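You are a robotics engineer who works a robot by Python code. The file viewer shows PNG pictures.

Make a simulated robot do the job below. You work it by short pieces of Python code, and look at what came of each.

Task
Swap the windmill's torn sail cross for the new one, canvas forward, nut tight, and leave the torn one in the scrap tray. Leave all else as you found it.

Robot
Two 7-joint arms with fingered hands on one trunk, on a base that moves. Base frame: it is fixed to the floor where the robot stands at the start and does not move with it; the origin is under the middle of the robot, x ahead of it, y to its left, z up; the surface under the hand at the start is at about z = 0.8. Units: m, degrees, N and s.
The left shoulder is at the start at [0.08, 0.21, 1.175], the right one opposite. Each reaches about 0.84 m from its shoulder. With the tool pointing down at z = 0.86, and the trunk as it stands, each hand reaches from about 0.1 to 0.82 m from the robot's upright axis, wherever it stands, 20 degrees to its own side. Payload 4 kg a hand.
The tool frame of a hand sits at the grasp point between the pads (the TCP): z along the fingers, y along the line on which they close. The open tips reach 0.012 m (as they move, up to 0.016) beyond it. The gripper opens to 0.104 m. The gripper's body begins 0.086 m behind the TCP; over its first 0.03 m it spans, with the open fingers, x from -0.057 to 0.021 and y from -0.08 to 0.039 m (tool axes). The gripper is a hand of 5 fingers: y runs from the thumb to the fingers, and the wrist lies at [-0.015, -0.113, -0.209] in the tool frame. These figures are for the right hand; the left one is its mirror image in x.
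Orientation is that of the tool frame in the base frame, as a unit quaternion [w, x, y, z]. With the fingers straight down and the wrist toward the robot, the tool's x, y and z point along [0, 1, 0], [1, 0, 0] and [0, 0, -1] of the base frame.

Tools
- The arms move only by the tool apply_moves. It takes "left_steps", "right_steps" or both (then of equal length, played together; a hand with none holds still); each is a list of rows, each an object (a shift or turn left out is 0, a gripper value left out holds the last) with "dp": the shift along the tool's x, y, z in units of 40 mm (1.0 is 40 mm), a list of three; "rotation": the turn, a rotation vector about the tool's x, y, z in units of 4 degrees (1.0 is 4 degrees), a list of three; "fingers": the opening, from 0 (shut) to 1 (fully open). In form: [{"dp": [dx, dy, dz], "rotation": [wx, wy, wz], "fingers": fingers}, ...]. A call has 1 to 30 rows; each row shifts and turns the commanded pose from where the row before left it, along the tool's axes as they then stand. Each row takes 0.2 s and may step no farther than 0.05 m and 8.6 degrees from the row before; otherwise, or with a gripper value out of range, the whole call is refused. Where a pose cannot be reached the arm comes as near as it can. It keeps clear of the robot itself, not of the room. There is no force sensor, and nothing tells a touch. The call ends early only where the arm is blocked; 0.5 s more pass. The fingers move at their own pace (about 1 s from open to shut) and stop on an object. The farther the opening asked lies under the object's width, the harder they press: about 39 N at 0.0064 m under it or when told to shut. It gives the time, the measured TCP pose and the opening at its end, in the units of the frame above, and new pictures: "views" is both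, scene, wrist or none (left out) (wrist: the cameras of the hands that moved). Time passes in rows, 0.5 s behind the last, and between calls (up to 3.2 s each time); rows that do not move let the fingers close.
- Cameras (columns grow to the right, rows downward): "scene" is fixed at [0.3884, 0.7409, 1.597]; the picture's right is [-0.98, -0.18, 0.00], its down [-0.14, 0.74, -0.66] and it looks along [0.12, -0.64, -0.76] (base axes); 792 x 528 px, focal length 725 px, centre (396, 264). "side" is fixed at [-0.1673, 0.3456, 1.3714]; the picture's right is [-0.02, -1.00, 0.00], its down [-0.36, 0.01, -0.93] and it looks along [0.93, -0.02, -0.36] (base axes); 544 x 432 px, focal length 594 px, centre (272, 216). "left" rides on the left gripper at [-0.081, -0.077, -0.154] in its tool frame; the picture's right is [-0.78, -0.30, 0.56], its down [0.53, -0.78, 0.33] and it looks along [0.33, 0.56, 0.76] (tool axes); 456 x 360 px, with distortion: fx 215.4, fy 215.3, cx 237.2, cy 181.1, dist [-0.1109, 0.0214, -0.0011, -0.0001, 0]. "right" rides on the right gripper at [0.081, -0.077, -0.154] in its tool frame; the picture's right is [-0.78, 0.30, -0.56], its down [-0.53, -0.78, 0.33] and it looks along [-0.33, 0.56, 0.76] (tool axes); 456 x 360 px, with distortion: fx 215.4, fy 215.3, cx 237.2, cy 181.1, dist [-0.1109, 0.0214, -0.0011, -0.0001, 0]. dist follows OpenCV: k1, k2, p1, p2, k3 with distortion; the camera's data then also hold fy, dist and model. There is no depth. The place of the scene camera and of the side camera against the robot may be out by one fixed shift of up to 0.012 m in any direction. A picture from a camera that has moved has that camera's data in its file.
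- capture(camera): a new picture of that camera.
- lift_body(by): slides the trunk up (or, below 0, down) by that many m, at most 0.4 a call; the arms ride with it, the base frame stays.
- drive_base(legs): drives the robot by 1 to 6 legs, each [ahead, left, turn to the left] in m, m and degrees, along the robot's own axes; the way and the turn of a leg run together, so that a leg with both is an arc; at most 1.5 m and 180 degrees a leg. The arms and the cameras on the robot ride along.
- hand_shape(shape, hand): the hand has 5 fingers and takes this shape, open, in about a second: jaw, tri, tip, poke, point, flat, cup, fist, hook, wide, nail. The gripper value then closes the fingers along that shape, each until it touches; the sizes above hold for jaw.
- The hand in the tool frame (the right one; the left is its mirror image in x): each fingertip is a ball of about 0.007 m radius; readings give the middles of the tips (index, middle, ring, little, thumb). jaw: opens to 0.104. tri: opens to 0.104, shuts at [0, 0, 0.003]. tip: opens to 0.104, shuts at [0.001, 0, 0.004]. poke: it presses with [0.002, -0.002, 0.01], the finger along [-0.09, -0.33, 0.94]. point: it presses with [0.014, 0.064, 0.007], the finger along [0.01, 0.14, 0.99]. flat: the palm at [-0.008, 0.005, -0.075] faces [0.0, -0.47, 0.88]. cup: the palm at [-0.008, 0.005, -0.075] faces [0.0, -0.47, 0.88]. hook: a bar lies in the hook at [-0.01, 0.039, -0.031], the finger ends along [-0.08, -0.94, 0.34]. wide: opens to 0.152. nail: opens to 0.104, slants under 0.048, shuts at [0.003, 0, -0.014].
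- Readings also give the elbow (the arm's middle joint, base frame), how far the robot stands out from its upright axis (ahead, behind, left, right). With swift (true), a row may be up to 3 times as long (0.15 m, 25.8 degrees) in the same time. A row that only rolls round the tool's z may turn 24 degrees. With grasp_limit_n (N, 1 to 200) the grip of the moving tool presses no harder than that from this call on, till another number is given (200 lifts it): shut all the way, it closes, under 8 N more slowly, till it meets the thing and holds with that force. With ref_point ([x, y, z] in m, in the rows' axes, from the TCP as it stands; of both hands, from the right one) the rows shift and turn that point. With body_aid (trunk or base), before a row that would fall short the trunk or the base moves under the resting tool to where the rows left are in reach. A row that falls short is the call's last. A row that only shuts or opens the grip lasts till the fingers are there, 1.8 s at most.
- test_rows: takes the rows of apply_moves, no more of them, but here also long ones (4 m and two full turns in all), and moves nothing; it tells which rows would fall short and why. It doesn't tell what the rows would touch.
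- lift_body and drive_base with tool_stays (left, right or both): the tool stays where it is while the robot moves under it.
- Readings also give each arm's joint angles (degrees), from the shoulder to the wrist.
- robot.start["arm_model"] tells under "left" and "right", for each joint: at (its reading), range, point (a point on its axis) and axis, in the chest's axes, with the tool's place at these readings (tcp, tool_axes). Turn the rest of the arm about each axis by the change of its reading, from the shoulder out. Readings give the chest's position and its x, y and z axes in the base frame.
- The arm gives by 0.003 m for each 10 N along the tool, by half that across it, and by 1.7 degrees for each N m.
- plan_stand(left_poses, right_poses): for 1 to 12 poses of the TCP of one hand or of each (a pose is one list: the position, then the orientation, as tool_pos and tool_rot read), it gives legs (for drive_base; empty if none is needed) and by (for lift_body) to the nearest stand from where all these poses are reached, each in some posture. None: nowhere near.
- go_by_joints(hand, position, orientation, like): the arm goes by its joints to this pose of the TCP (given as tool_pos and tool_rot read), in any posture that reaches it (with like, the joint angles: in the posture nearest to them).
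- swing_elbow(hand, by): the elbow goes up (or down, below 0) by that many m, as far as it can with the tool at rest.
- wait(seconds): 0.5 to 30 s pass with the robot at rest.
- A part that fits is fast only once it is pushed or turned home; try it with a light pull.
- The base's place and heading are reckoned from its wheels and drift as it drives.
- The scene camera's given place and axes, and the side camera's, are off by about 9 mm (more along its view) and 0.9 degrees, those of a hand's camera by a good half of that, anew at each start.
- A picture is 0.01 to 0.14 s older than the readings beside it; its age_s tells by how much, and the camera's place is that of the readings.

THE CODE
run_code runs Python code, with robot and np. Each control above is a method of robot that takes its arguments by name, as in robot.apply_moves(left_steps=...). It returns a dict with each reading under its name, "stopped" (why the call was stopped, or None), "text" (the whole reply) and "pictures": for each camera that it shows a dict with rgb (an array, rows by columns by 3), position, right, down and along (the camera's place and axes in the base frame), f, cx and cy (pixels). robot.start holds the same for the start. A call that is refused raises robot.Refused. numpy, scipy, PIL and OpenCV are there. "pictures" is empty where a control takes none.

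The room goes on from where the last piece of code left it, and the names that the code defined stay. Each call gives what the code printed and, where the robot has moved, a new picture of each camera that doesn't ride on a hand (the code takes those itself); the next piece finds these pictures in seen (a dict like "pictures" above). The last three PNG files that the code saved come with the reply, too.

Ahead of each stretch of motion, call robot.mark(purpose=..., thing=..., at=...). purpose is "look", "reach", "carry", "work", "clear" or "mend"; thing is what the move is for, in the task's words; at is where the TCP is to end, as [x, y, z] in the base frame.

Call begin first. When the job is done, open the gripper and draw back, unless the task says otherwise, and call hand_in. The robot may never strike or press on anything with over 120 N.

Request:
begin()

```text
The code runs in /workdir/runs/start0.
time: 0.0
left_tool_pos: [0.3525, 0.4527, 1.0957]
left_tool_rot: [0.0, 0.707, 0.707, -0.001]
left_gripper_width: 0.1037
left_shape: jaw
left_fingertips: [[-0.0074, 0.058, 0.0023], [0.0115, 0.0589, 0.0045], [0.028, 0.0599, -0.0009], [0.0424, 0.0571, -0.0193], [0.0003, -0.0589, 0.0026]]
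left_joint angles: [83.0, 66.2, -28.4, 106.3, 71.9, -115.3, -1.8]
left_elbow: [0.1038, 0.4743, 1.0377]
right_tool_pos: [0.4916, 0.0442, 1.1083]
right_tool_rot: [0.0, 0.707, 0.707, -0.001]
right_gripper_width: 0.1036
right_shape: jaw
right_fingertips: [[0.0061, 0.0578, 0.0027], [-0.011, 0.059, 0.0044], [-0.0276, 0.059, 0.0], [-0.0429, 0.0569, -0.0186], [0.0001, -0.0589, 0.0019]]
right_joint angles: [-1.7, 86.0, -54.2, 87.8, 41.7, -115.4, 64.1]
right_elbow: [0.3785, -0.2177, 1.1437]
trunk travel left (down, up): [-0.55, 0.29]
robot x, y, heading: [0.0012, 0.0004, -0.1]
stands out: [0.568, 0.27, 0.545, 0.278]
chest position: [0.0018, 0.0019, 1.1749]
chest axes: [[1.0, 0.0, -0.0023], [0.0, 1.0, -0.0015], [0.0023, 0.0015, 1.0]]
at 0 s; pictures: scene, side
```

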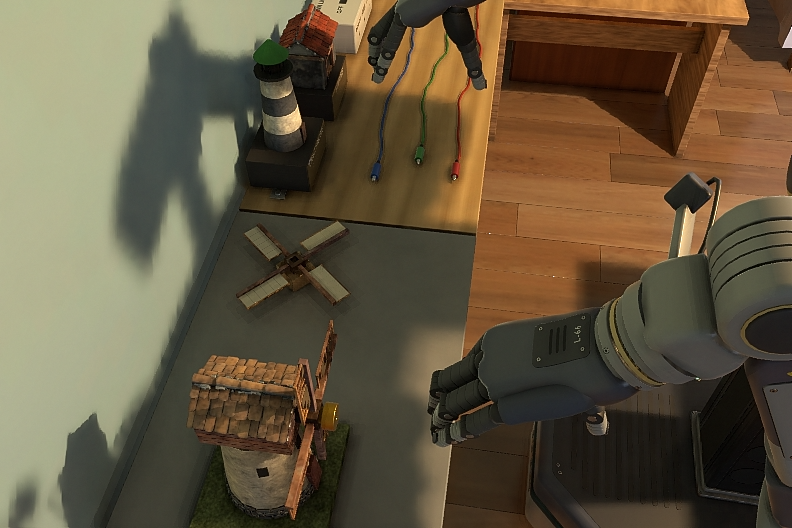

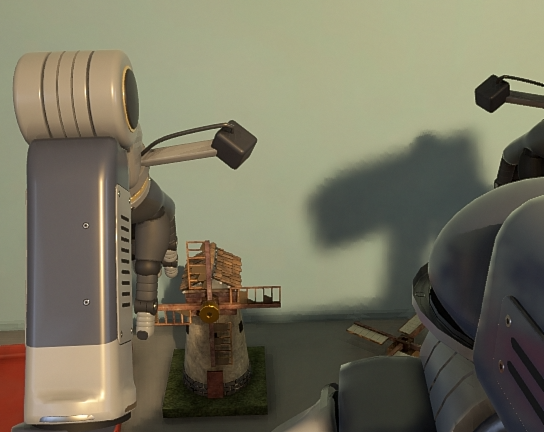

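```python
import numpy as np, cv2, json
from PIL import Image
print({k:(v if k not in('pictures','text','arm_model') else '...') for k,v in robot.start.items()})
print(robot.start['arm_model'])
P={}
for c in ['scene','side','left','right']:
    r=robot.capture(camera=c)
    P[c]=r['pictures'][c]
    print(c,{k:v for k,v in P[c].items() if k!='rgb'})
def save(p,name,box=None,s=2):
    im=Image.fromarray(p['rgb'] if isinstance(p,dict) else p)
    if box: im=im.crop(box)
    im=im.resize((int(im.width*s),int(im.height*s)),Image.LANCZOS)
    im.save(name)
save(P['left'],'l.png');save(P['right'],'r.png');save(P['side'],'side.png',(100,200,450,432),4)
```

```text
{'stopped': None, 'text': '...', 'time': 0.0, 'left_tool_pos': [0.3525, 0.4527, 1.0957], 'left_tool_rot': [0.0, 0.707, 0.707, -0.001], 'left_gripper_width': 0.1037, 'left_shape': 'jaw', 'left_fingertips': [[-0.0074, 0.058, 0.0023], [0.0115, 0.0589, 0.0045], [0.028, 0.0599, -0.0009], [0.0424, 0.0571, -0.0193], [0.0003, -0.0589, 0.0026]], 'left_joint angles': [83.0, 66.2, -28.4, 106.3, 71.9, -115.3, -1.8], 'left_elbow': [0.1038, 0.4743, 1.0377], 'right_tool_pos': [0.4916, 0.0442, 1.1083], 'right_tool_rot': [0.0, 0.707, 0.707, -0.001], 'right_gripper_width': 0.1036, 'right_shape': 'jaw', 'right_fingertips': [[0.0061, 0.0578, 0.0027], [-0.011, 0.059, 0.0044], [-0.0276, 0.059, 0.0], [-0.0429, 0.0569, -0.0186], [0.0001, -0.0589, 0.0019]], 'right_joint angles': [-1.7, 86.0, -54.2, 87.8, 41.7, -115.4, 64.1], 'right_elbow': [0.3785, -0.2177, 1.1437], 'trunk travel left (down, up)': [-0.55, 0.29], 'robot x, y, heading': [0.0012, 0.0004, -0.1], 'stands out': [0.568, 0.27, 0.545, 0.278], 'chest position': [0.0018, 0.0019, 1.1749], 'chest axes': [[1.0, 0.0, -0.0023], [0.0, 1.0, -0.0015], [0.0023, 0.0015, 1.0]], 'pictures': '...',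 'arm_model': '...'}
{'left': {'at': [83.0, 66.18, -28.41, 106.26, 71.89, -115.33, -1.79], 'range': [[-107.0, 107.0], [-66.0, 124.0], [-147.0, 147.0], [2.0, 147.0], [-164.0, 164.0], [-115.0, 115.0], [-172.0, 172.0]], 'point': [[0.0771, 0.2081, 0.0706], [0.0773, 0.2082, 0.0006], [0.0874, 0.29, -0.0356], [0.1007, 0.4749, -0.1362], [0.14, 0.4585, -0.0479], [0.2342, 0.464, 0.133], [0.2765, 0.4641, 0.0772]], 'axis': [[-0.0023, -0.0015, 1.0], [0.9925, -0.1218, 0.0021], [-0.1124, -0.9086, 0.4023], [0.8506, -0.2972, -0.4337], [-0.4616, -0.0273, -0.8867], [0.0251, -0.9995, 0.0177], [-0.604, -0.0011, 0.797]], 'slides': [False, False, False, False, False, False, False], 'tcp': [0.3482, 0.4493, -0.0759], 'tool_axes': [[-0.0002, 1.0, 0.0012], [1.0, 0.0002, 0.0027], [0.0027, 0.0012, -1.0]]}, 'right': {'at': [-1.72, 85.96, -54.22, 87.78, 41.7, -115.4, 64.15], 'range': [[-107.0, 107.0], [-66.0, 124.0], [-147.0, 147.0], [2.0, 147.0], [-164.0, 164.0], [-115.0, 115.0], [-172.0, 172.0]], 'point': [[0.0771, -0.2119, 0.07], [0.0773, -0.2118, 0.0], [0.1671, -0.2091, -0.0062], [0.3762, -0.219, -0.0322], [0.3614, -0.141, 0.0255], [0.3725, 0.0246, 0.1441], [0.4148, 0.0247, 0.0883]], 'axis': [[0.0023, 0.0015, -1.0], [0.03, -0.9995, -0.0014], [0.9972, 0.03, -0.0681], [0.0728, -0.584, 0.8085], [0.0541, 0.8118, 0.5815], [0.7169, -0.4369, 0.5433], [0.6047, 0.0018, -0.7965]], 'slides': [False, False, False, False, False, False, False], 'tcp': [0.4867, 0.04, -0.0647], 'tool_axes': [[-0.0003, 1.0, 0.002], [1.0, 0.0003, 0.0036], [0.0036, 0.002, -1.0]]}}
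scene {'position': array([0.3884, 0.7409, 1.597 ]), 'right': array([-0.9833, -0.182 ,  0.    ]), 'down': array([-0.1375,  0.743 , -0.655 ]), 'along': array([ 0.1192, -0.644 , -0.7557]), 'f': 725.3, 'cx': 396.0, 'cy': 264.0, 'age_s': 0.08}
side {'position': array([-0.1673,  0.3456,  1.3714]), 'right': array([-0.0175, -0.9998,  0.    ]), 'down': array([-0.3649,  0.0064, -0.931 ]), 'along': array([ 0.9309, -0.0163, -0.365 ]), 'f': 593.5, 'cx': 272.0, 'cy': 216.0, 'age_s': 0.076}
left {'position': array([0.2764, 0.3708, 1.2499]), 'right': array([-0.2958, -0.7775, -0.555 ]), 'down': array([-0.7783,  0.533 , -0.3319]), 'along': array([ 0.5539,  0.3338, -0.7628]), 'f': 215.4, 'cx': 237.2, 'cy': 181.1, 'fy': 215.3, 'dist': array([-1.109e-01,  2.140e-02, -1.100e-03, -1.000e-04,  0.000e+00]), 'model': 'radial', 'age_s': 0.094}
right {'position': array([0.4158, 0.1247, 1.2615]), 'right': array([ 0.2966, -0.7762,  0.5563]), 'down': array([-0.777 , -0.5349, -0.332 ]), 'along': array([ 0.5552, -0.3338, -0.7617]), 'f': 215.4, 'cx': 237.2, 'cy': 181.1, 'fy': 215.3, 'dist': array([-1.109e-01,  2.140e-02, -1.100e-03, -1.000e-04,  0.000e+00]), 'model': 'radial', 'age_s': 0.077}
at 0 s; pictures: l.png, r.png, side.png
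```

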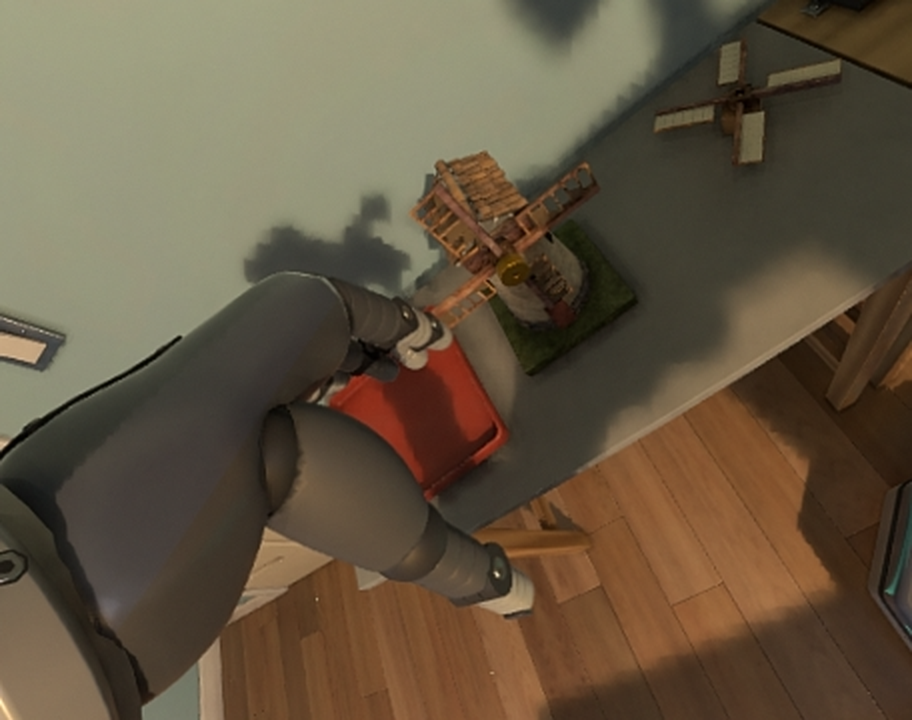

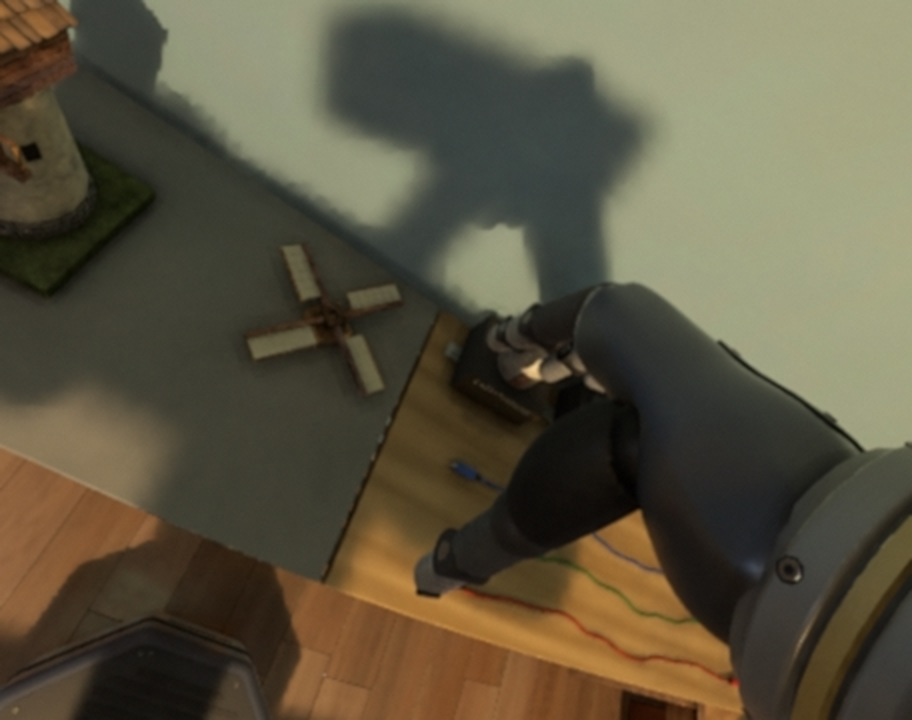

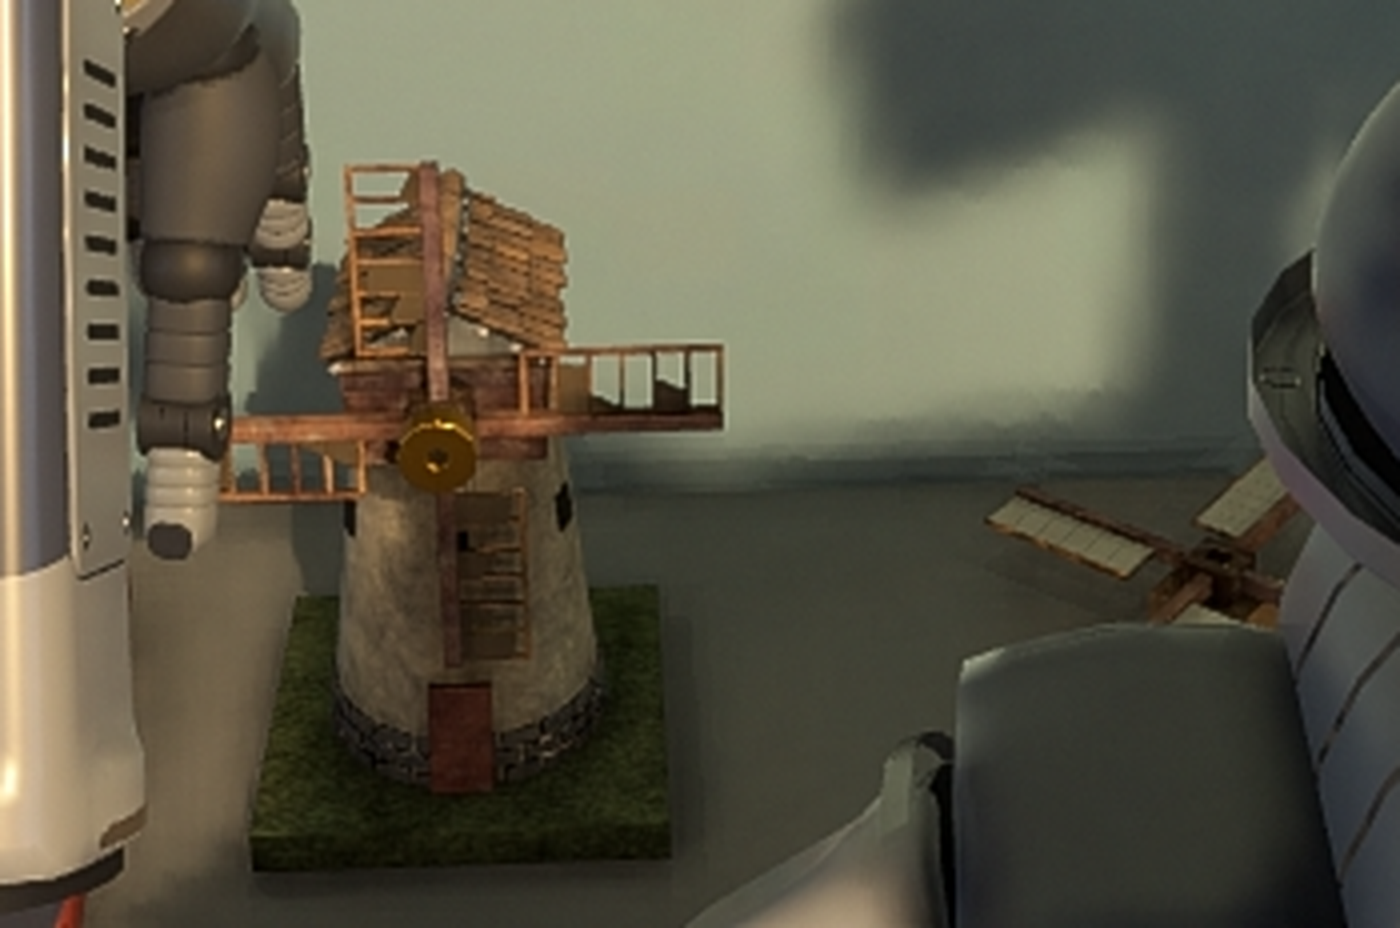

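```python
save(P['scene'],'a.png',(170,300,390,528),5)
save(P['scene'],'b.png',(220,205,370,325),8)
save(P['left'],'c.png',(190,60,330,200),8)
```

```text
at 0 s; pictures: a.png, b.png, c.png
```

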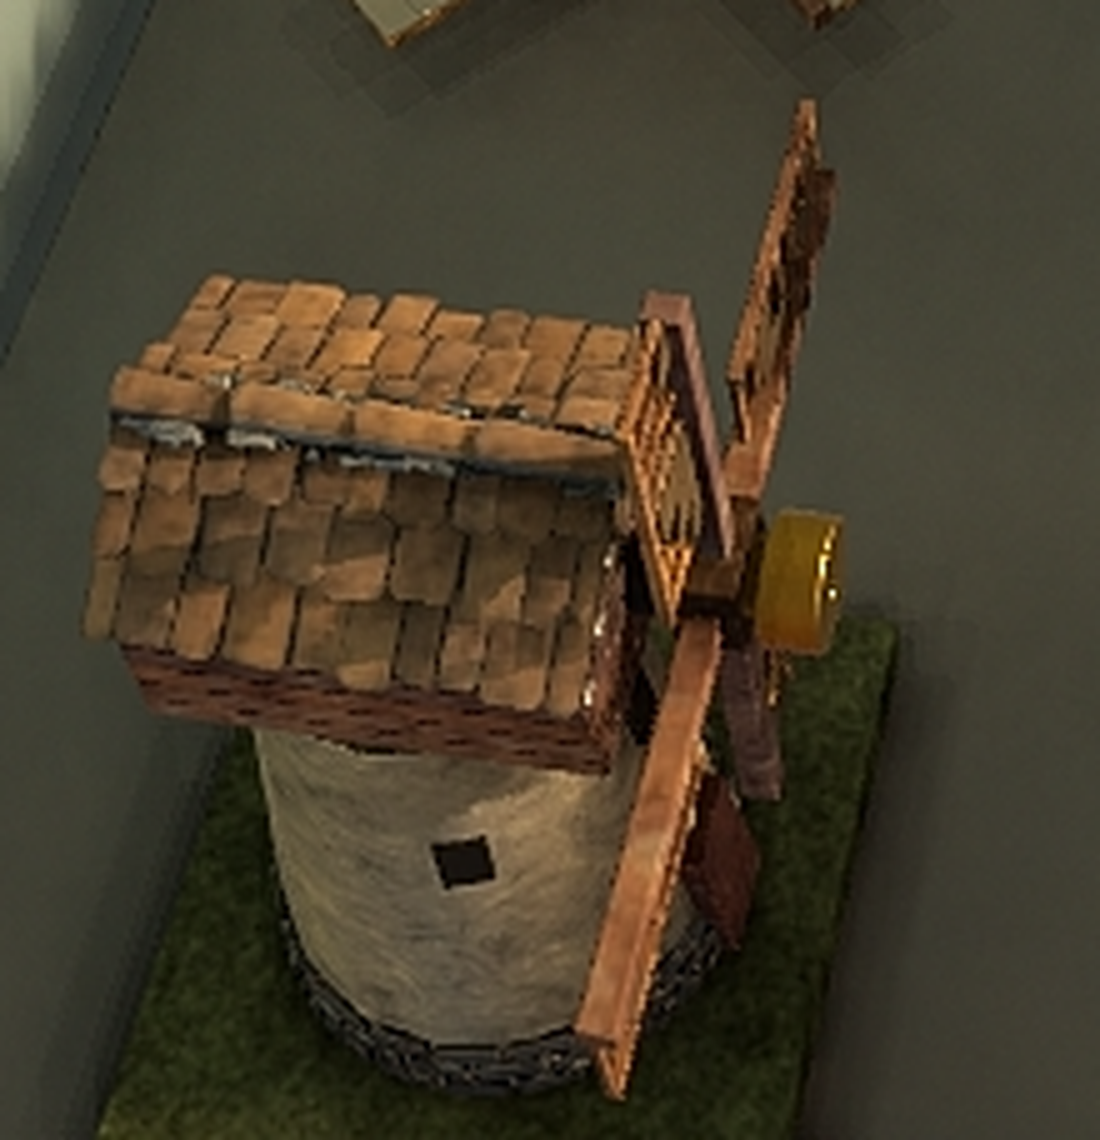

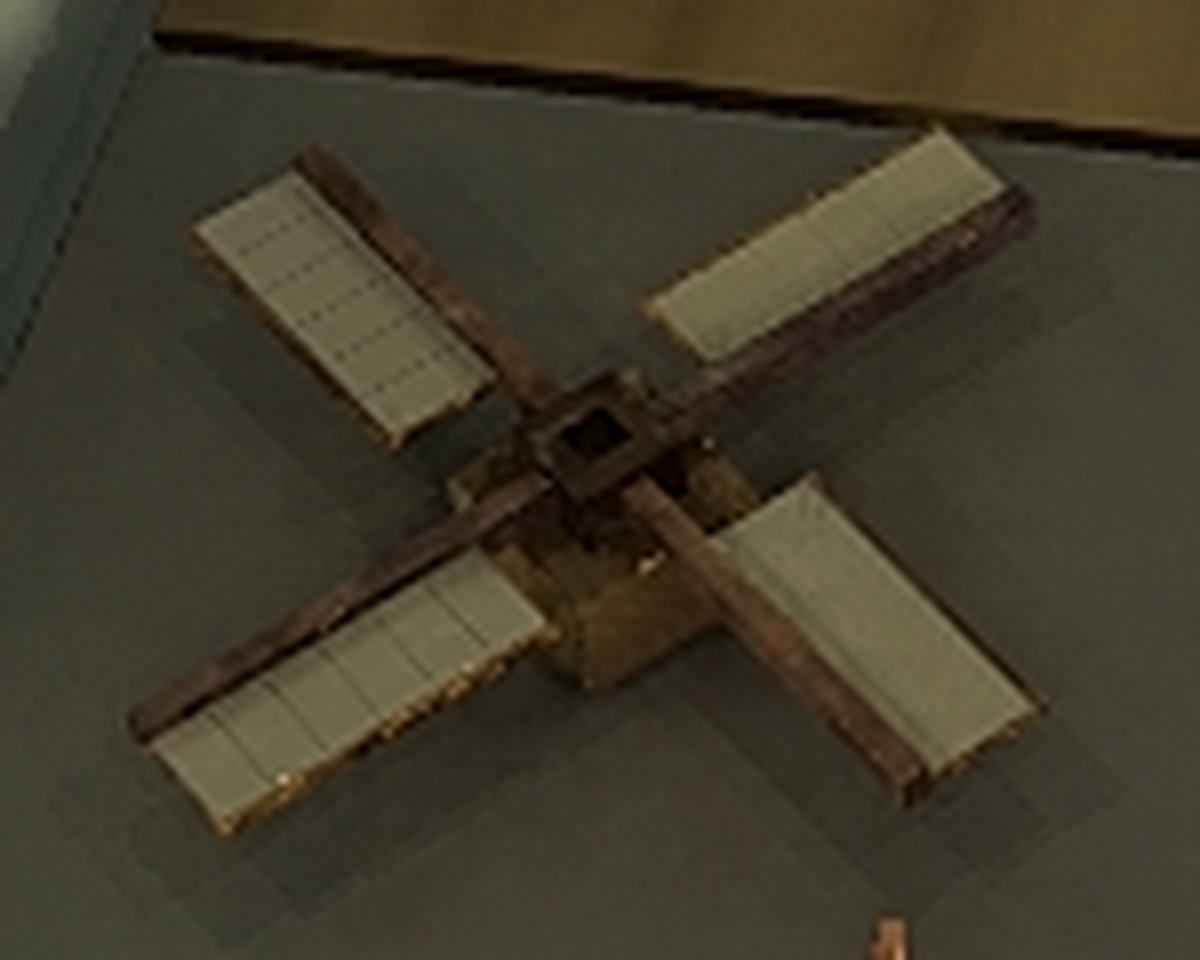

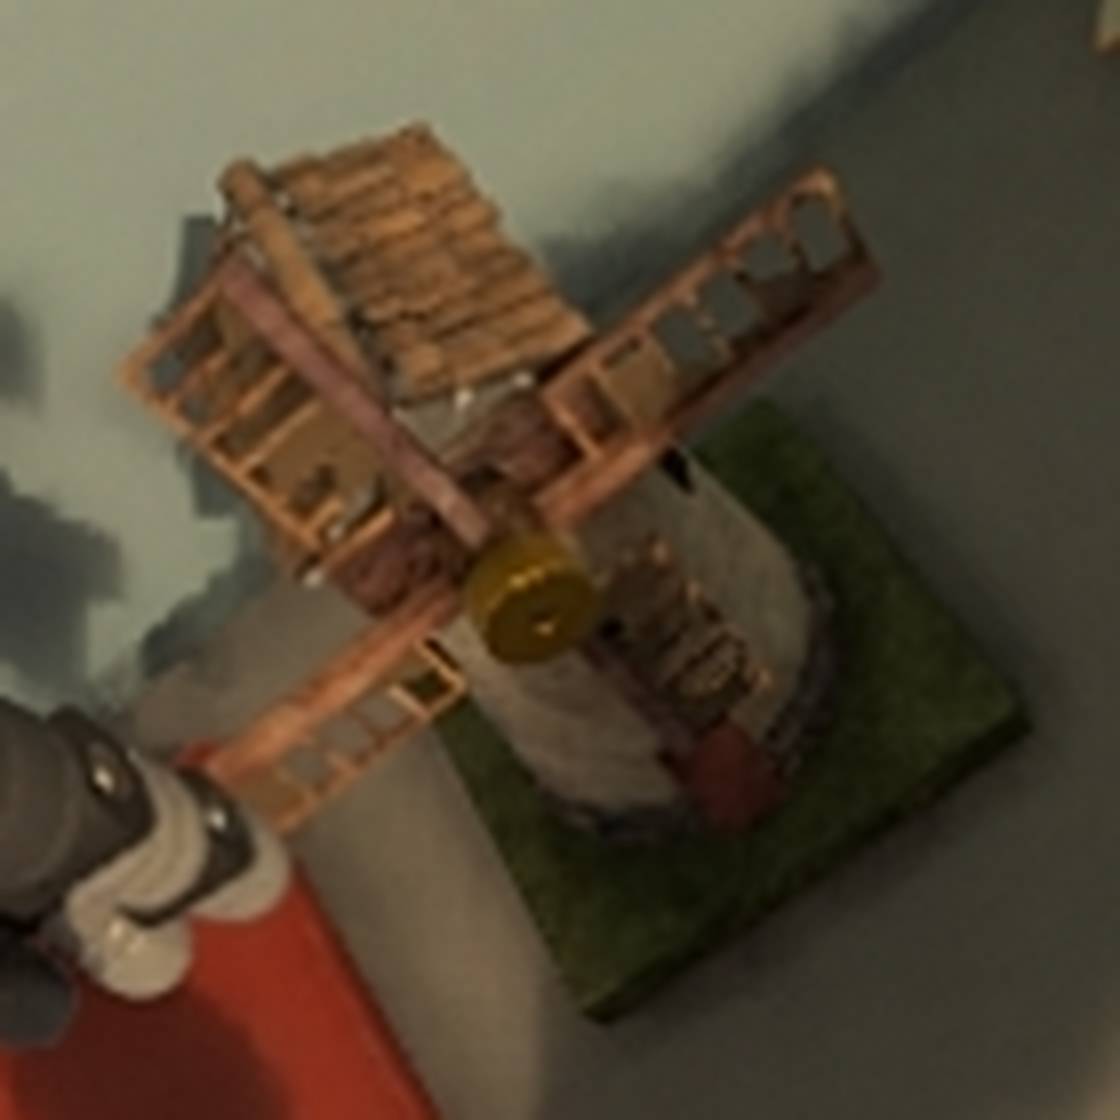

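```python
from scipy.spatial.transform import Rotation as Rot
from scipy.optimize import least_squares
np.set_printoptions(precision=4,suppress=True,linewidth=150)
def KD(p):
    K=np.array([[p['f'],0,p['cx']],[0,p.get('fy',p['f']),p['cy']],[0,0,1.]])
    D=np.array(p['dist'],float) if 'dist' in p else np.zeros(5)
    return K,D
def Rc(p): 
    M=np.array([p['right'],p['down'],p['along']],float).T
    u,_,vt=np.linalg.svd(M); return u@vt
def ray(p,u,v):
    K,D=KD(p)
    x=cv2.undistortPointsIter(np.array([[[u,v]]],float),K,D,None,None,(3,100,1e-9))[0,0]
    d=Rc(p)@np.array([x[0],x[1],1]); return np.array(p['position'],float),d/np.linalg.norm(d)
def proj(p,X):
    K,D=KD(p); X=np.atleast_2d(np.array(X,float))
    Xc=(X-p['position'])@Rc(p)
    return cv2.projectPoints(Xc,np.zeros(3),np.zeros(3),K,D)[0][:,0]
def tri(*obs):
    A=np.zeros((3,3));b=np.zeros(3);rs=[]
    for p,u,v in obs:
        o,d=ray(p,u,v);M=np.eye(3)-np.outer(d,d);A+=M;b+=M@o;rs.append((o,M))
    X=np.linalg.solve(A,b)
    return X,np.array([np.linalg.norm(M@(X-o)) for o,M in rs])
def onplane(p,u,v,val,ax=2):
    o,d=ray(p,u,v);return o+d*(val-o[ax])/d[ax]
def Z(box,s):
    return lambda x,y:(box[0]+x/s-0.5,box[1]+y/s-0.5)
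za=Z((170,300),5);zb=Z((220,205),8);zc=Z((190,60),8);zs=Z((100,200),4);zl=Z((0,0),2)
S,D_,L,R_=P['scene'],P['side'],P['left'],P['right']
print('nut face',tri((S,*za(835,590)),(D_,*zs(437,458)),(L,*zc(545,620))))
print('top spar tip',tri((S,*za(685,300)),(D_,*zs(428,166)),(L,*zc(228,280))))
print('right spar tip',tri((S,*za(832,185)),(D_,*zs(724,423)),(L,*zc(875,275))))
print('bottom spar tip',tri((S,*za(775,795)),(D_,*zs(453,665))))
print('base FR corner top',tri((S,*za(893,625)),(D_,*zs(668,825)),(L,*zc(1025,700))))
print('base FL corner top',tri((D_,*zs(252,835)),(L,*zc(590,995))))
print('base BR corner top',tri((D_,*zs(658,587)),(L,*zc(765,400))))
print('new hub',tri((S,*zb(597,432)),(D_,*zs(1218,553)),(L,*zl(741,92)),(R_,*zl(328,316))))
print('new hub',tri((S,*zb(597,432)),(L,*zl(741,92)),(R_,*zl(328,316))))
print('new tipA',tri((S,*zb(135,725)),(D_,*zs(1020,490)),(L,*zl(655,114)),(R_,*zl(302,244))))
save(P['right'],'a.png',(110,110,220,210),10)
save(P['left'],'b.png',(315,10,435,95),10)
save(P['side'],'c.png',(335,300,445,370),10)
```

```text
nut face (array([0.5086, 0.4184, 0.9809]), array([0.0036, 0.0101, 0.0118]))
top spar tip (array([0.5265, 0.4194, 1.0772]), array([0.0018, 0.0109, 0.0112]))
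right spar tip (array([0.5325, 0.3259, 0.9788]), array([0.0042, 0.0102, 0.0127]))
bottom spar tip (array([0.5256, 0.4139, 0.8785]), array([0.0023, 0.0023]))
base FR corner top (array([0.5252, 0.343 , 0.8211]), array([0.0065, 0.0104, 0.0142]))
base FL corner top (array([0.5623, 0.5037, 0.7776]), array([0.0063, 0.0063]))
base BR corner top (array([0.7597, 0.3502, 0.7506]), array([0.0062, 0.0062]))
new hub (array([0.6534, 0.1223, 0.8483]), array([0.0083, 0.011 , 0.0136, 0.0042]))
new hub (array([0.6485, 0.1288, 0.8625]), array([0.0069, 0.0087, 0.0064]))
new tipA (array([0.7153, 0.1926, 0.8411]), array([0.0095, 0.0115, 0.0165, 0.0063]))
at 0 s; pictures: a.png, b.png, c.png
```

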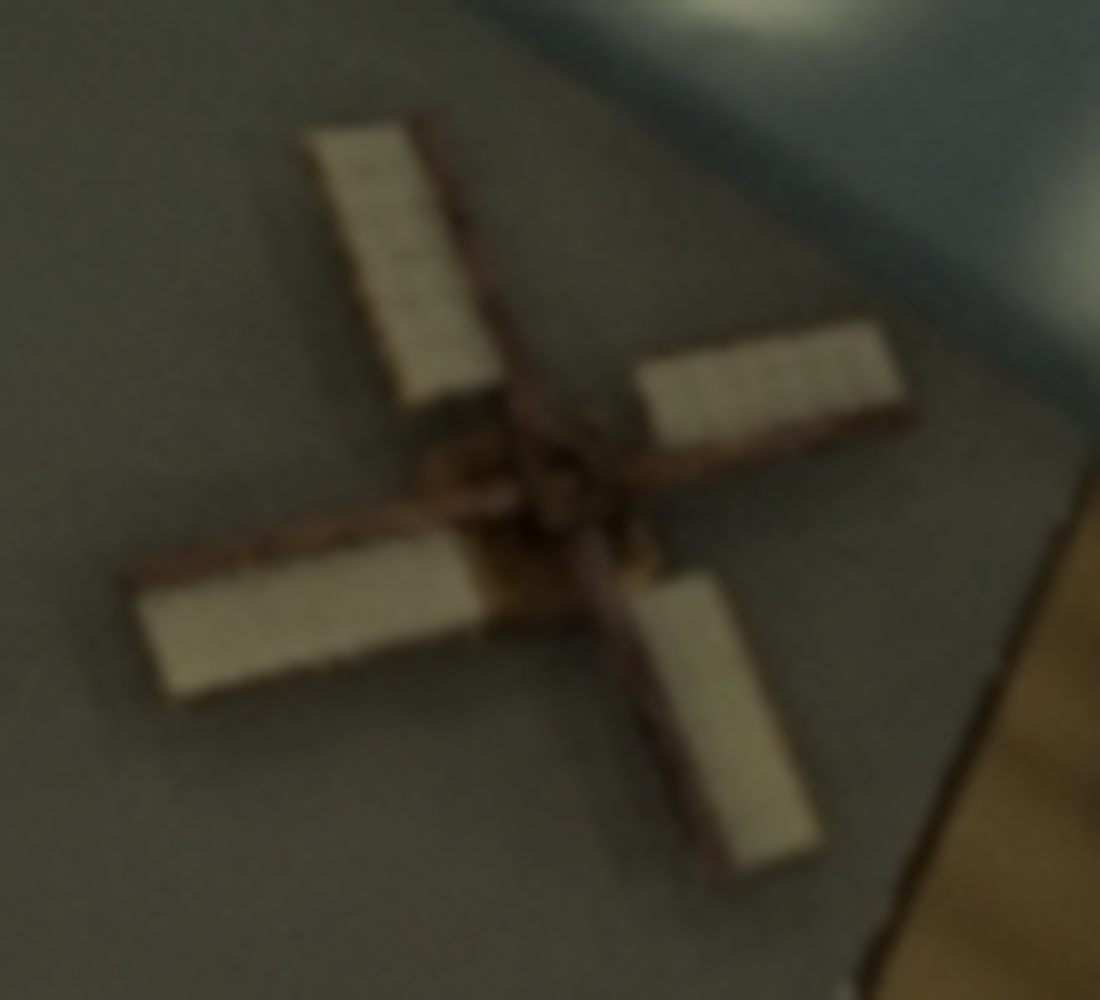

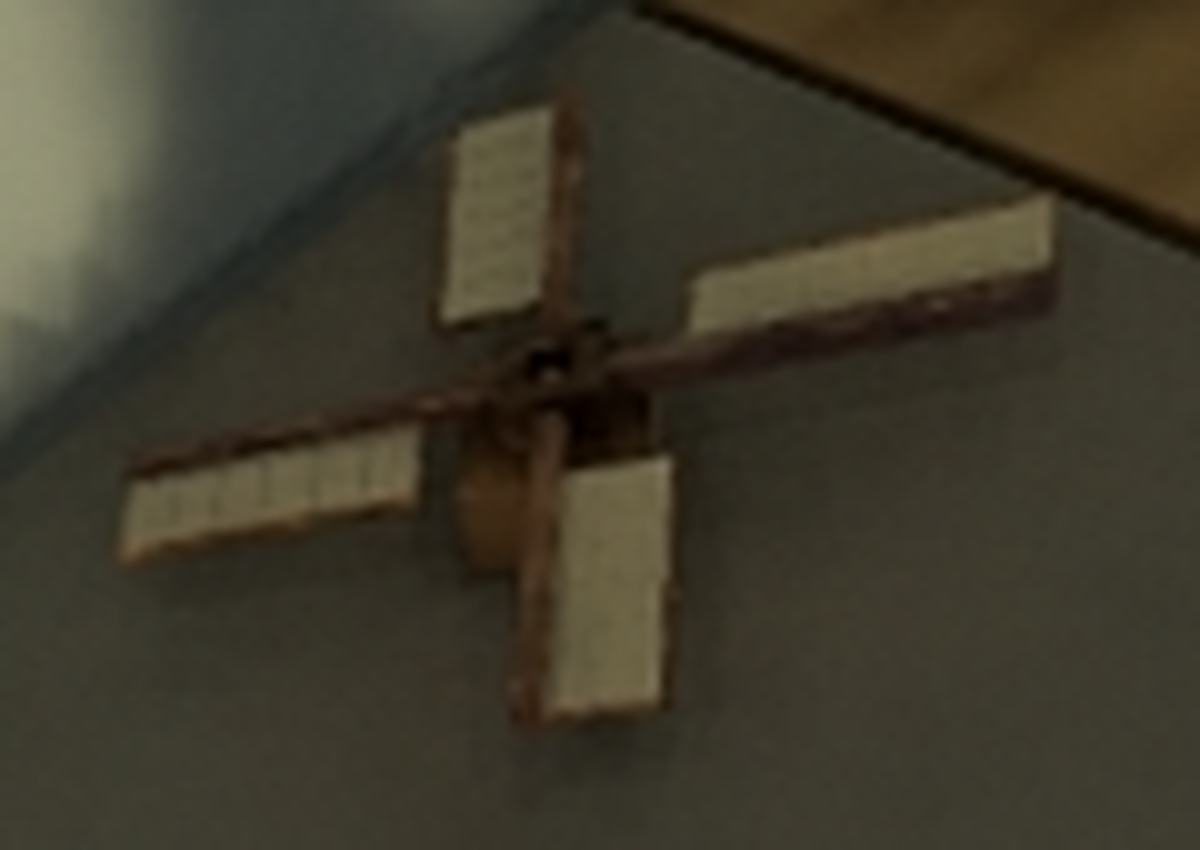

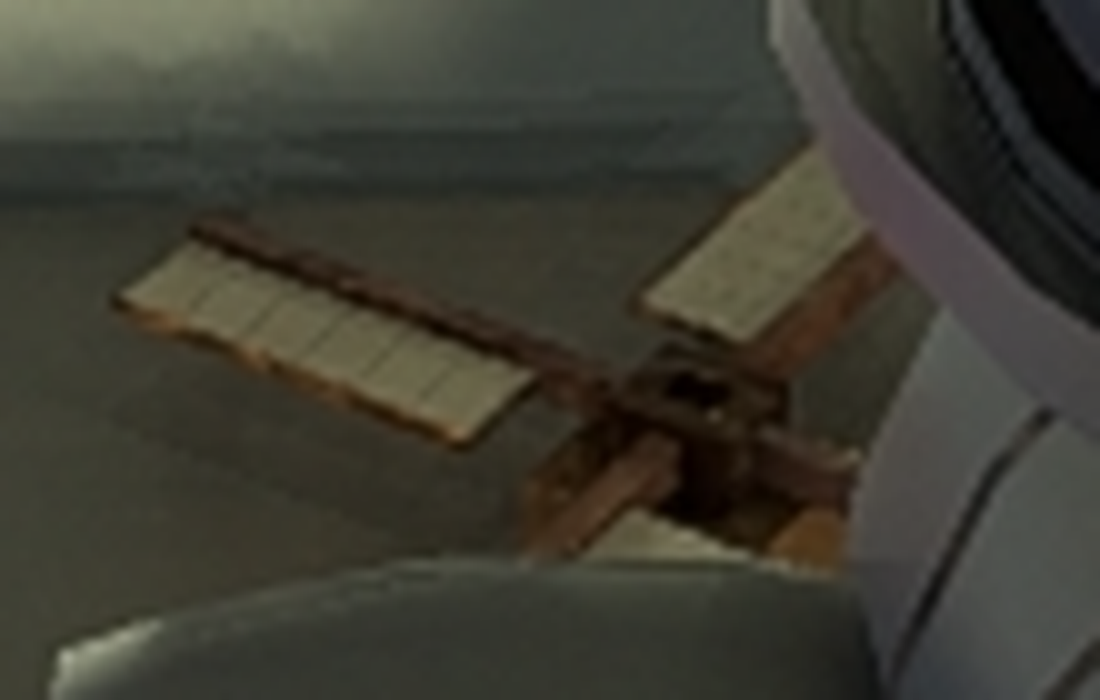

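```python
from PIL import ImageDraw
def q2R(q): return Rot.from_quat([q[1],q[2],q[3],q[0]]).as_matrix()
def R2q(R):
    x,y,z,w=Rot.from_matrix(R).as_quat(); return [w,x,y,z]
def pose(st,h): return np.array(st[h+'_tool_pos'],float),q2R(st[h+'_tool_rot'])
def tips(st,h):
    p,R=pose(st,h); return p+np.array(st[h+'_fingertips'])@R.T
def view(p,name,box=None,s=4,pts=None,lines=None,rad=None,gain=1.0,grid=False,gamma=1.0):
    a=p['rgb'].astype(float)/255
    a=np.clip((a*gain),0,1)**gamma
    im=Image.fromarray((a*255).astype(np.uint8))
    if box is None: box=(0,0,im.width,im.height)
    im=im.crop(box).resize((int((box[2]-box[0])*s),int((box[3]-box[1])*s)),Image.BICUBIC)
    d=ImageDraw.Draw(im)
    f=lambda uv:((uv[0]+0.5-box[0])*s,(uv[1]+0.5-box[1])*s)
    if pts is not None:
        pts=np.atleast_2d(pts)
        for X,uv in zip(pts,proj(p,pts)):
            x,y=f(uv)
            d.line([x-4,y,x+4,y],fill=(0,255,255));d.line([x,y-4,x,y+4],fill=(0,255,255))
            if rad:
                r=rad*p['f']/np.linalg.norm(X-p['position'])*s
                d.ellipse([x-r,y-r,x+r,y+r],outline=(0,255,255))
    if lines is not None:
        for ln in lines:
            d.line([f(uv) for uv in proj(p,ln)],fill=(0,255,255),width=1)
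    im.save(name); return im
st0=robot.start
TL,TR=tips(st0,'left'),tips(st0,'right')
a=view(S,'a.png',(415,355,515,455),6,pts=TL,rad=0.007,gamma=0.7)
b=view(S,'a.png',(360,0,500,100),6,pts=TR,rad=0.007,gamma=0.7)
def cat(ims,name):
    W=sum(i.width for i in ims);H=max(i.height for i in ims);o=Image.new('RGB',(W,H));x=0
    for i in ims:o.paste(i,(x,0));x+=i.width
    o.save(name)
cat([a,b],'a.png')
view(D_,'b.png',(110,230,210,350),7,pts=TL,rad=0.007,gamma=0.8)
a=view(L,'c.png',(160,130,290,320),5,pts=TL,rad=0.007,gamma=0.8)
b=view(R_,'c.png',(190,130,320,320),5,pts=TR,rad=0.007,gamma=0.8)
cat([a,b],'c.png')
print(robot.capture(camera='scene').keys())
```

```text
dict_keys(['stopped', 'text', 'taken', 'pictures'])
at 0 s; pictures: a.png, b.png, c.png
```

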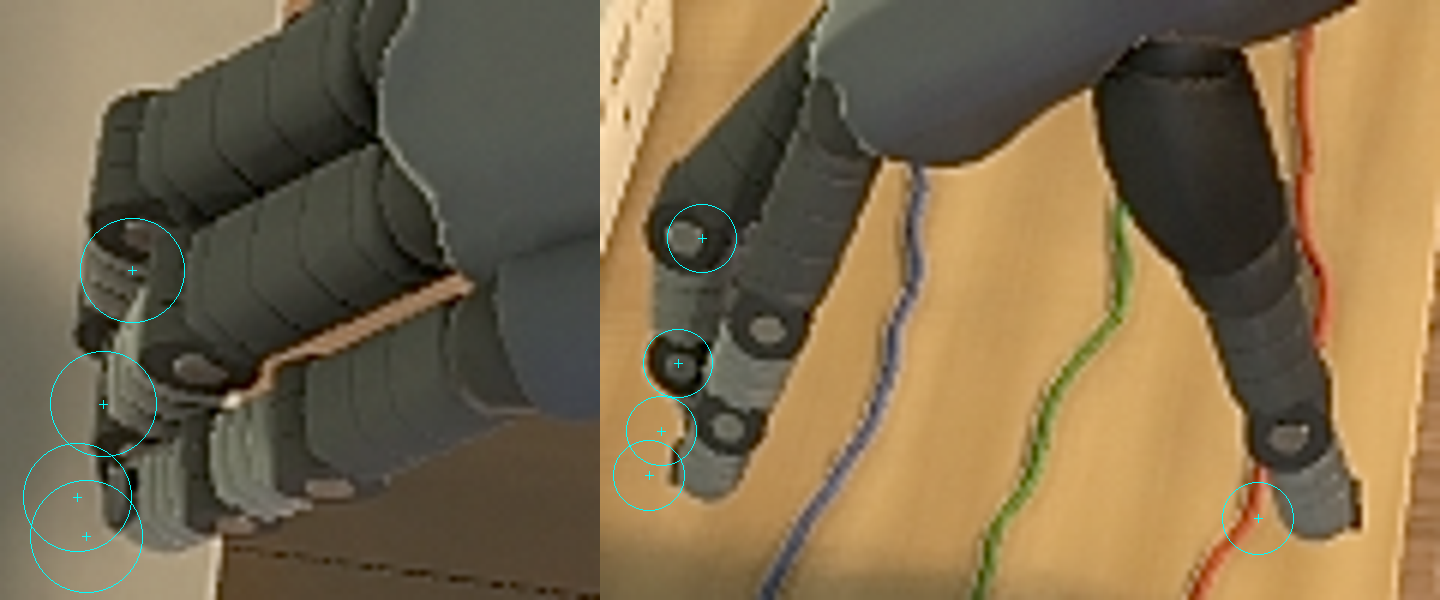

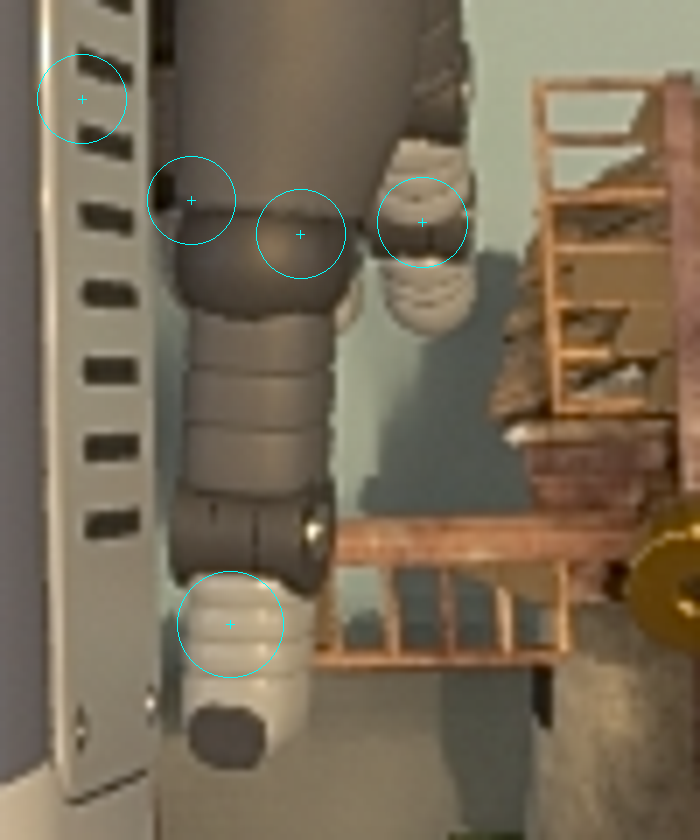

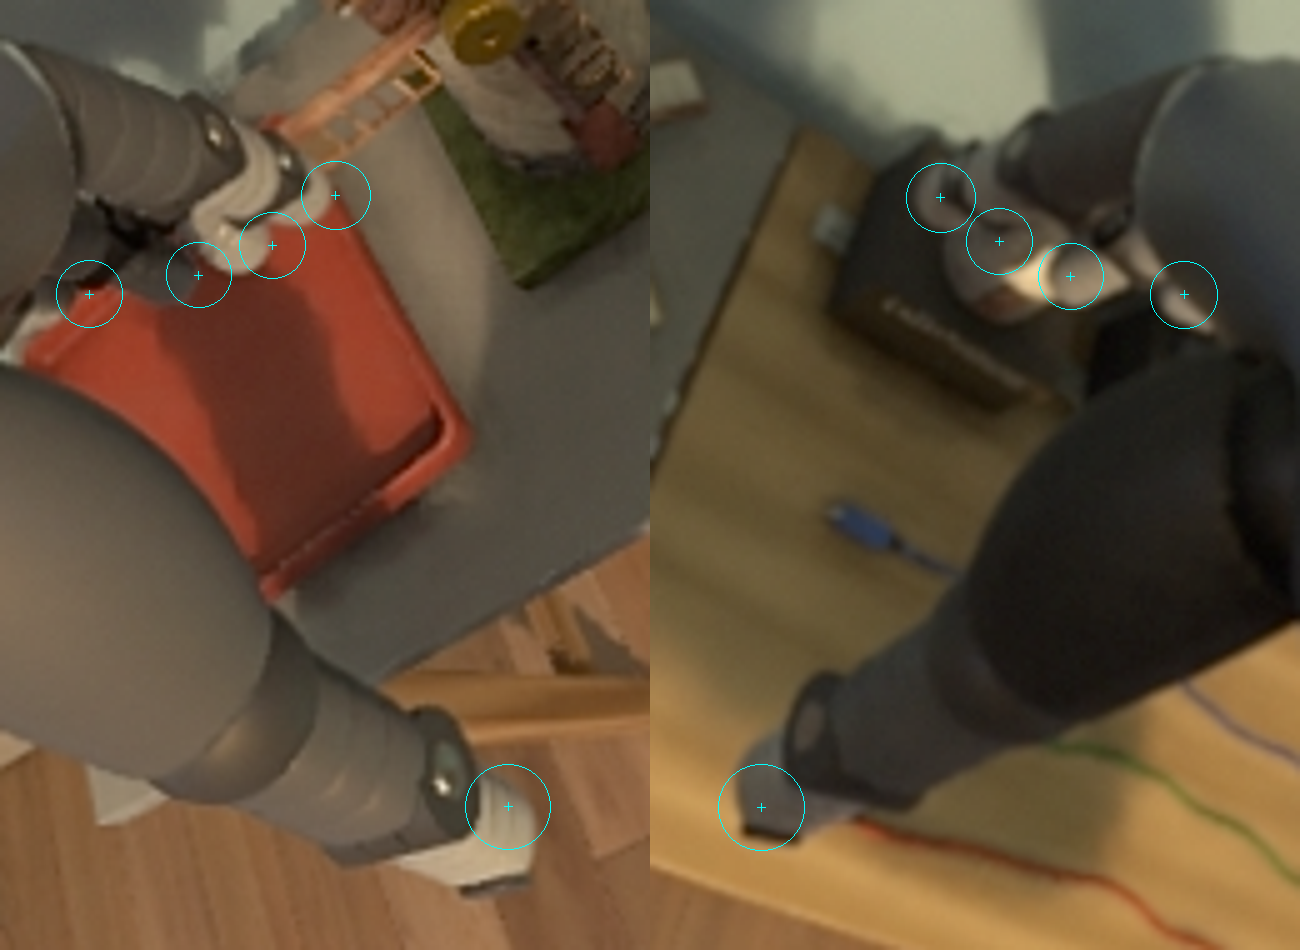

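```python
a=view(L,'a.png',(160,140,240,200),9,gamma=0.8)
b=view(R_,'a.png',(230,140,310,200),9,gamma=0.6)
cat([a,b],'a.png')
view(R_,'b.png',(0,0,240,310),4,gamma=0.7)
view(L,'c.png',(150,0,456,310),4,gamma=0.7)
```

```text
at 0 s; pictures: a.png, b.png, c.png
```

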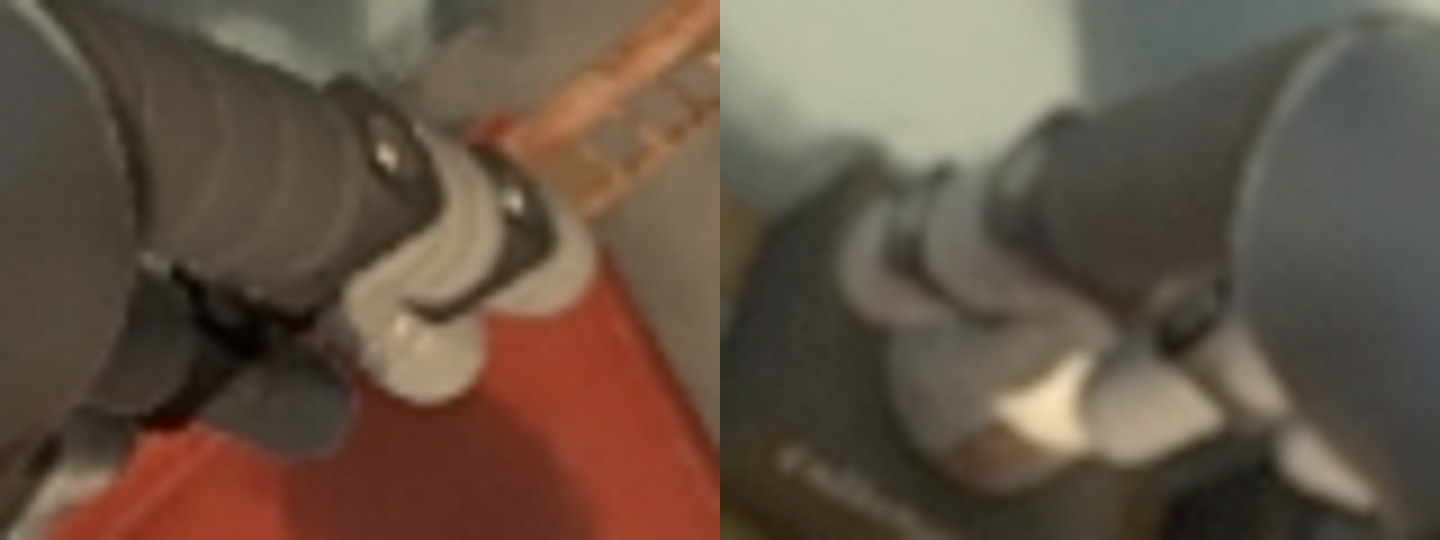

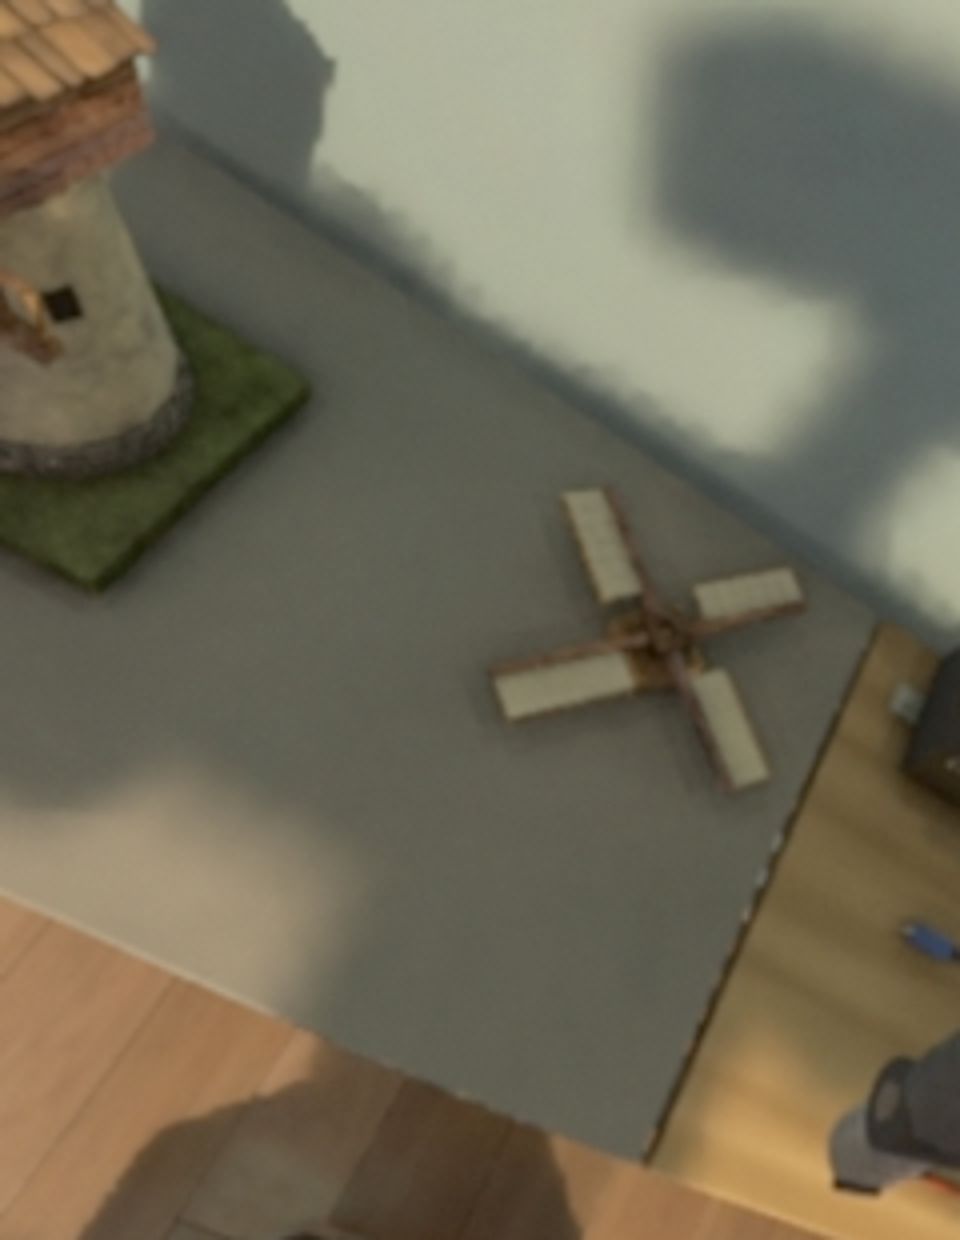

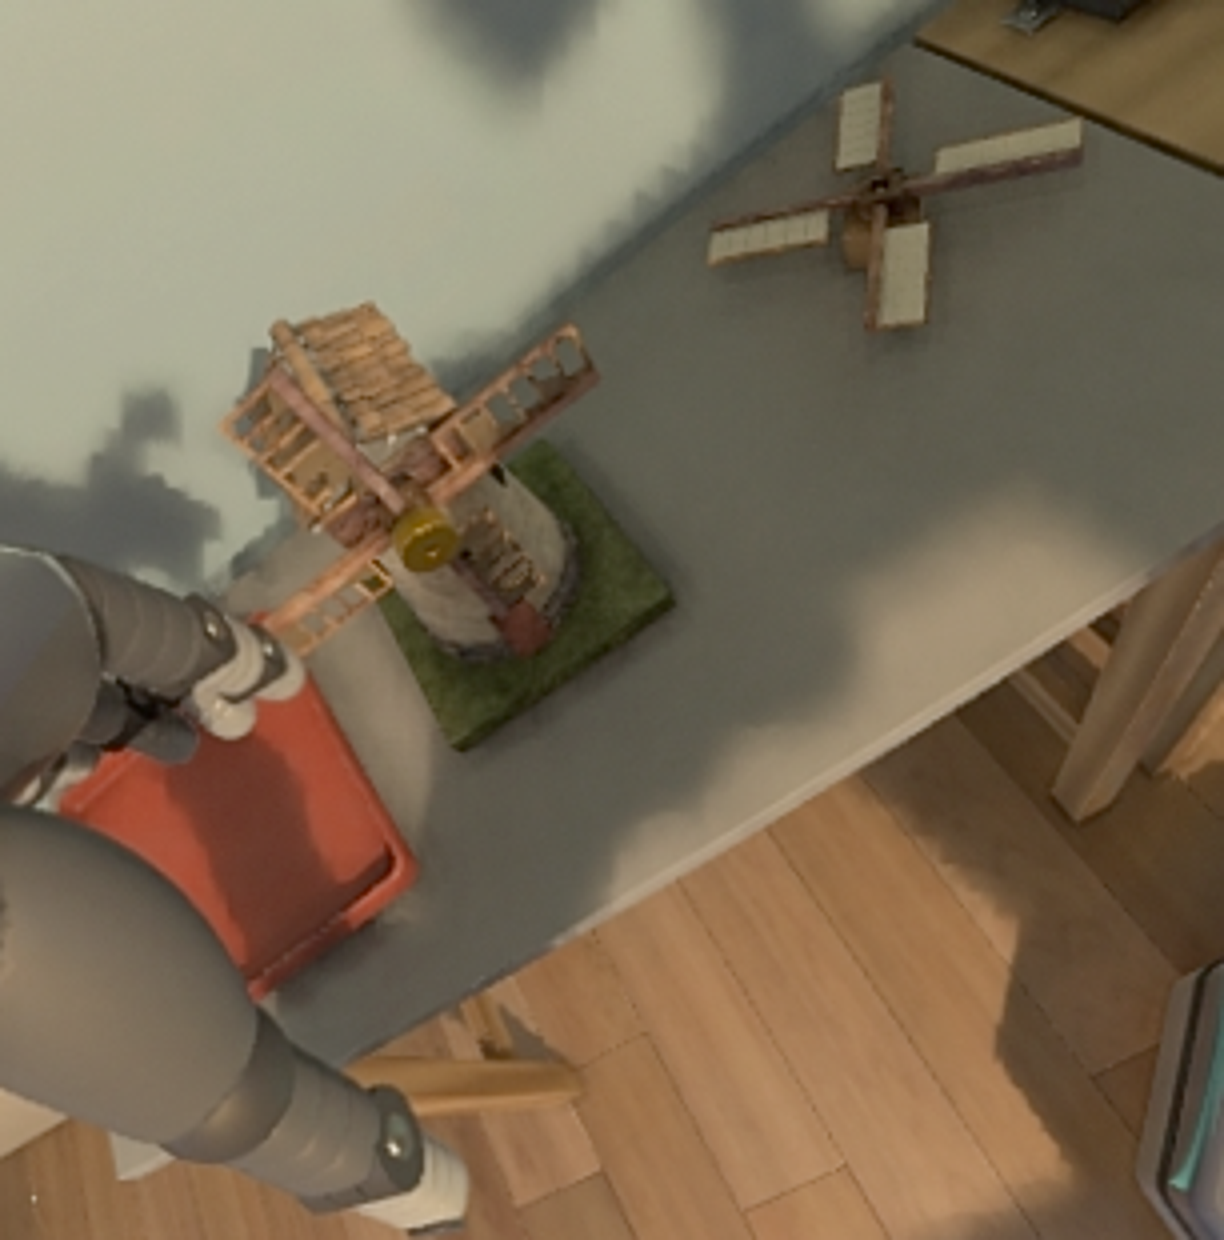

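```python
view(S,'a.png',(160,140,500,528),3,gamma=0.7)
view(D_,'b.png',(140,230,300,430),6,gamma=0.8)
view(S,'c.png',(285,385,350,450),16,gamma=0.7)
```

```text
at 0 s; pictures: a.png, b.png, c.png
```

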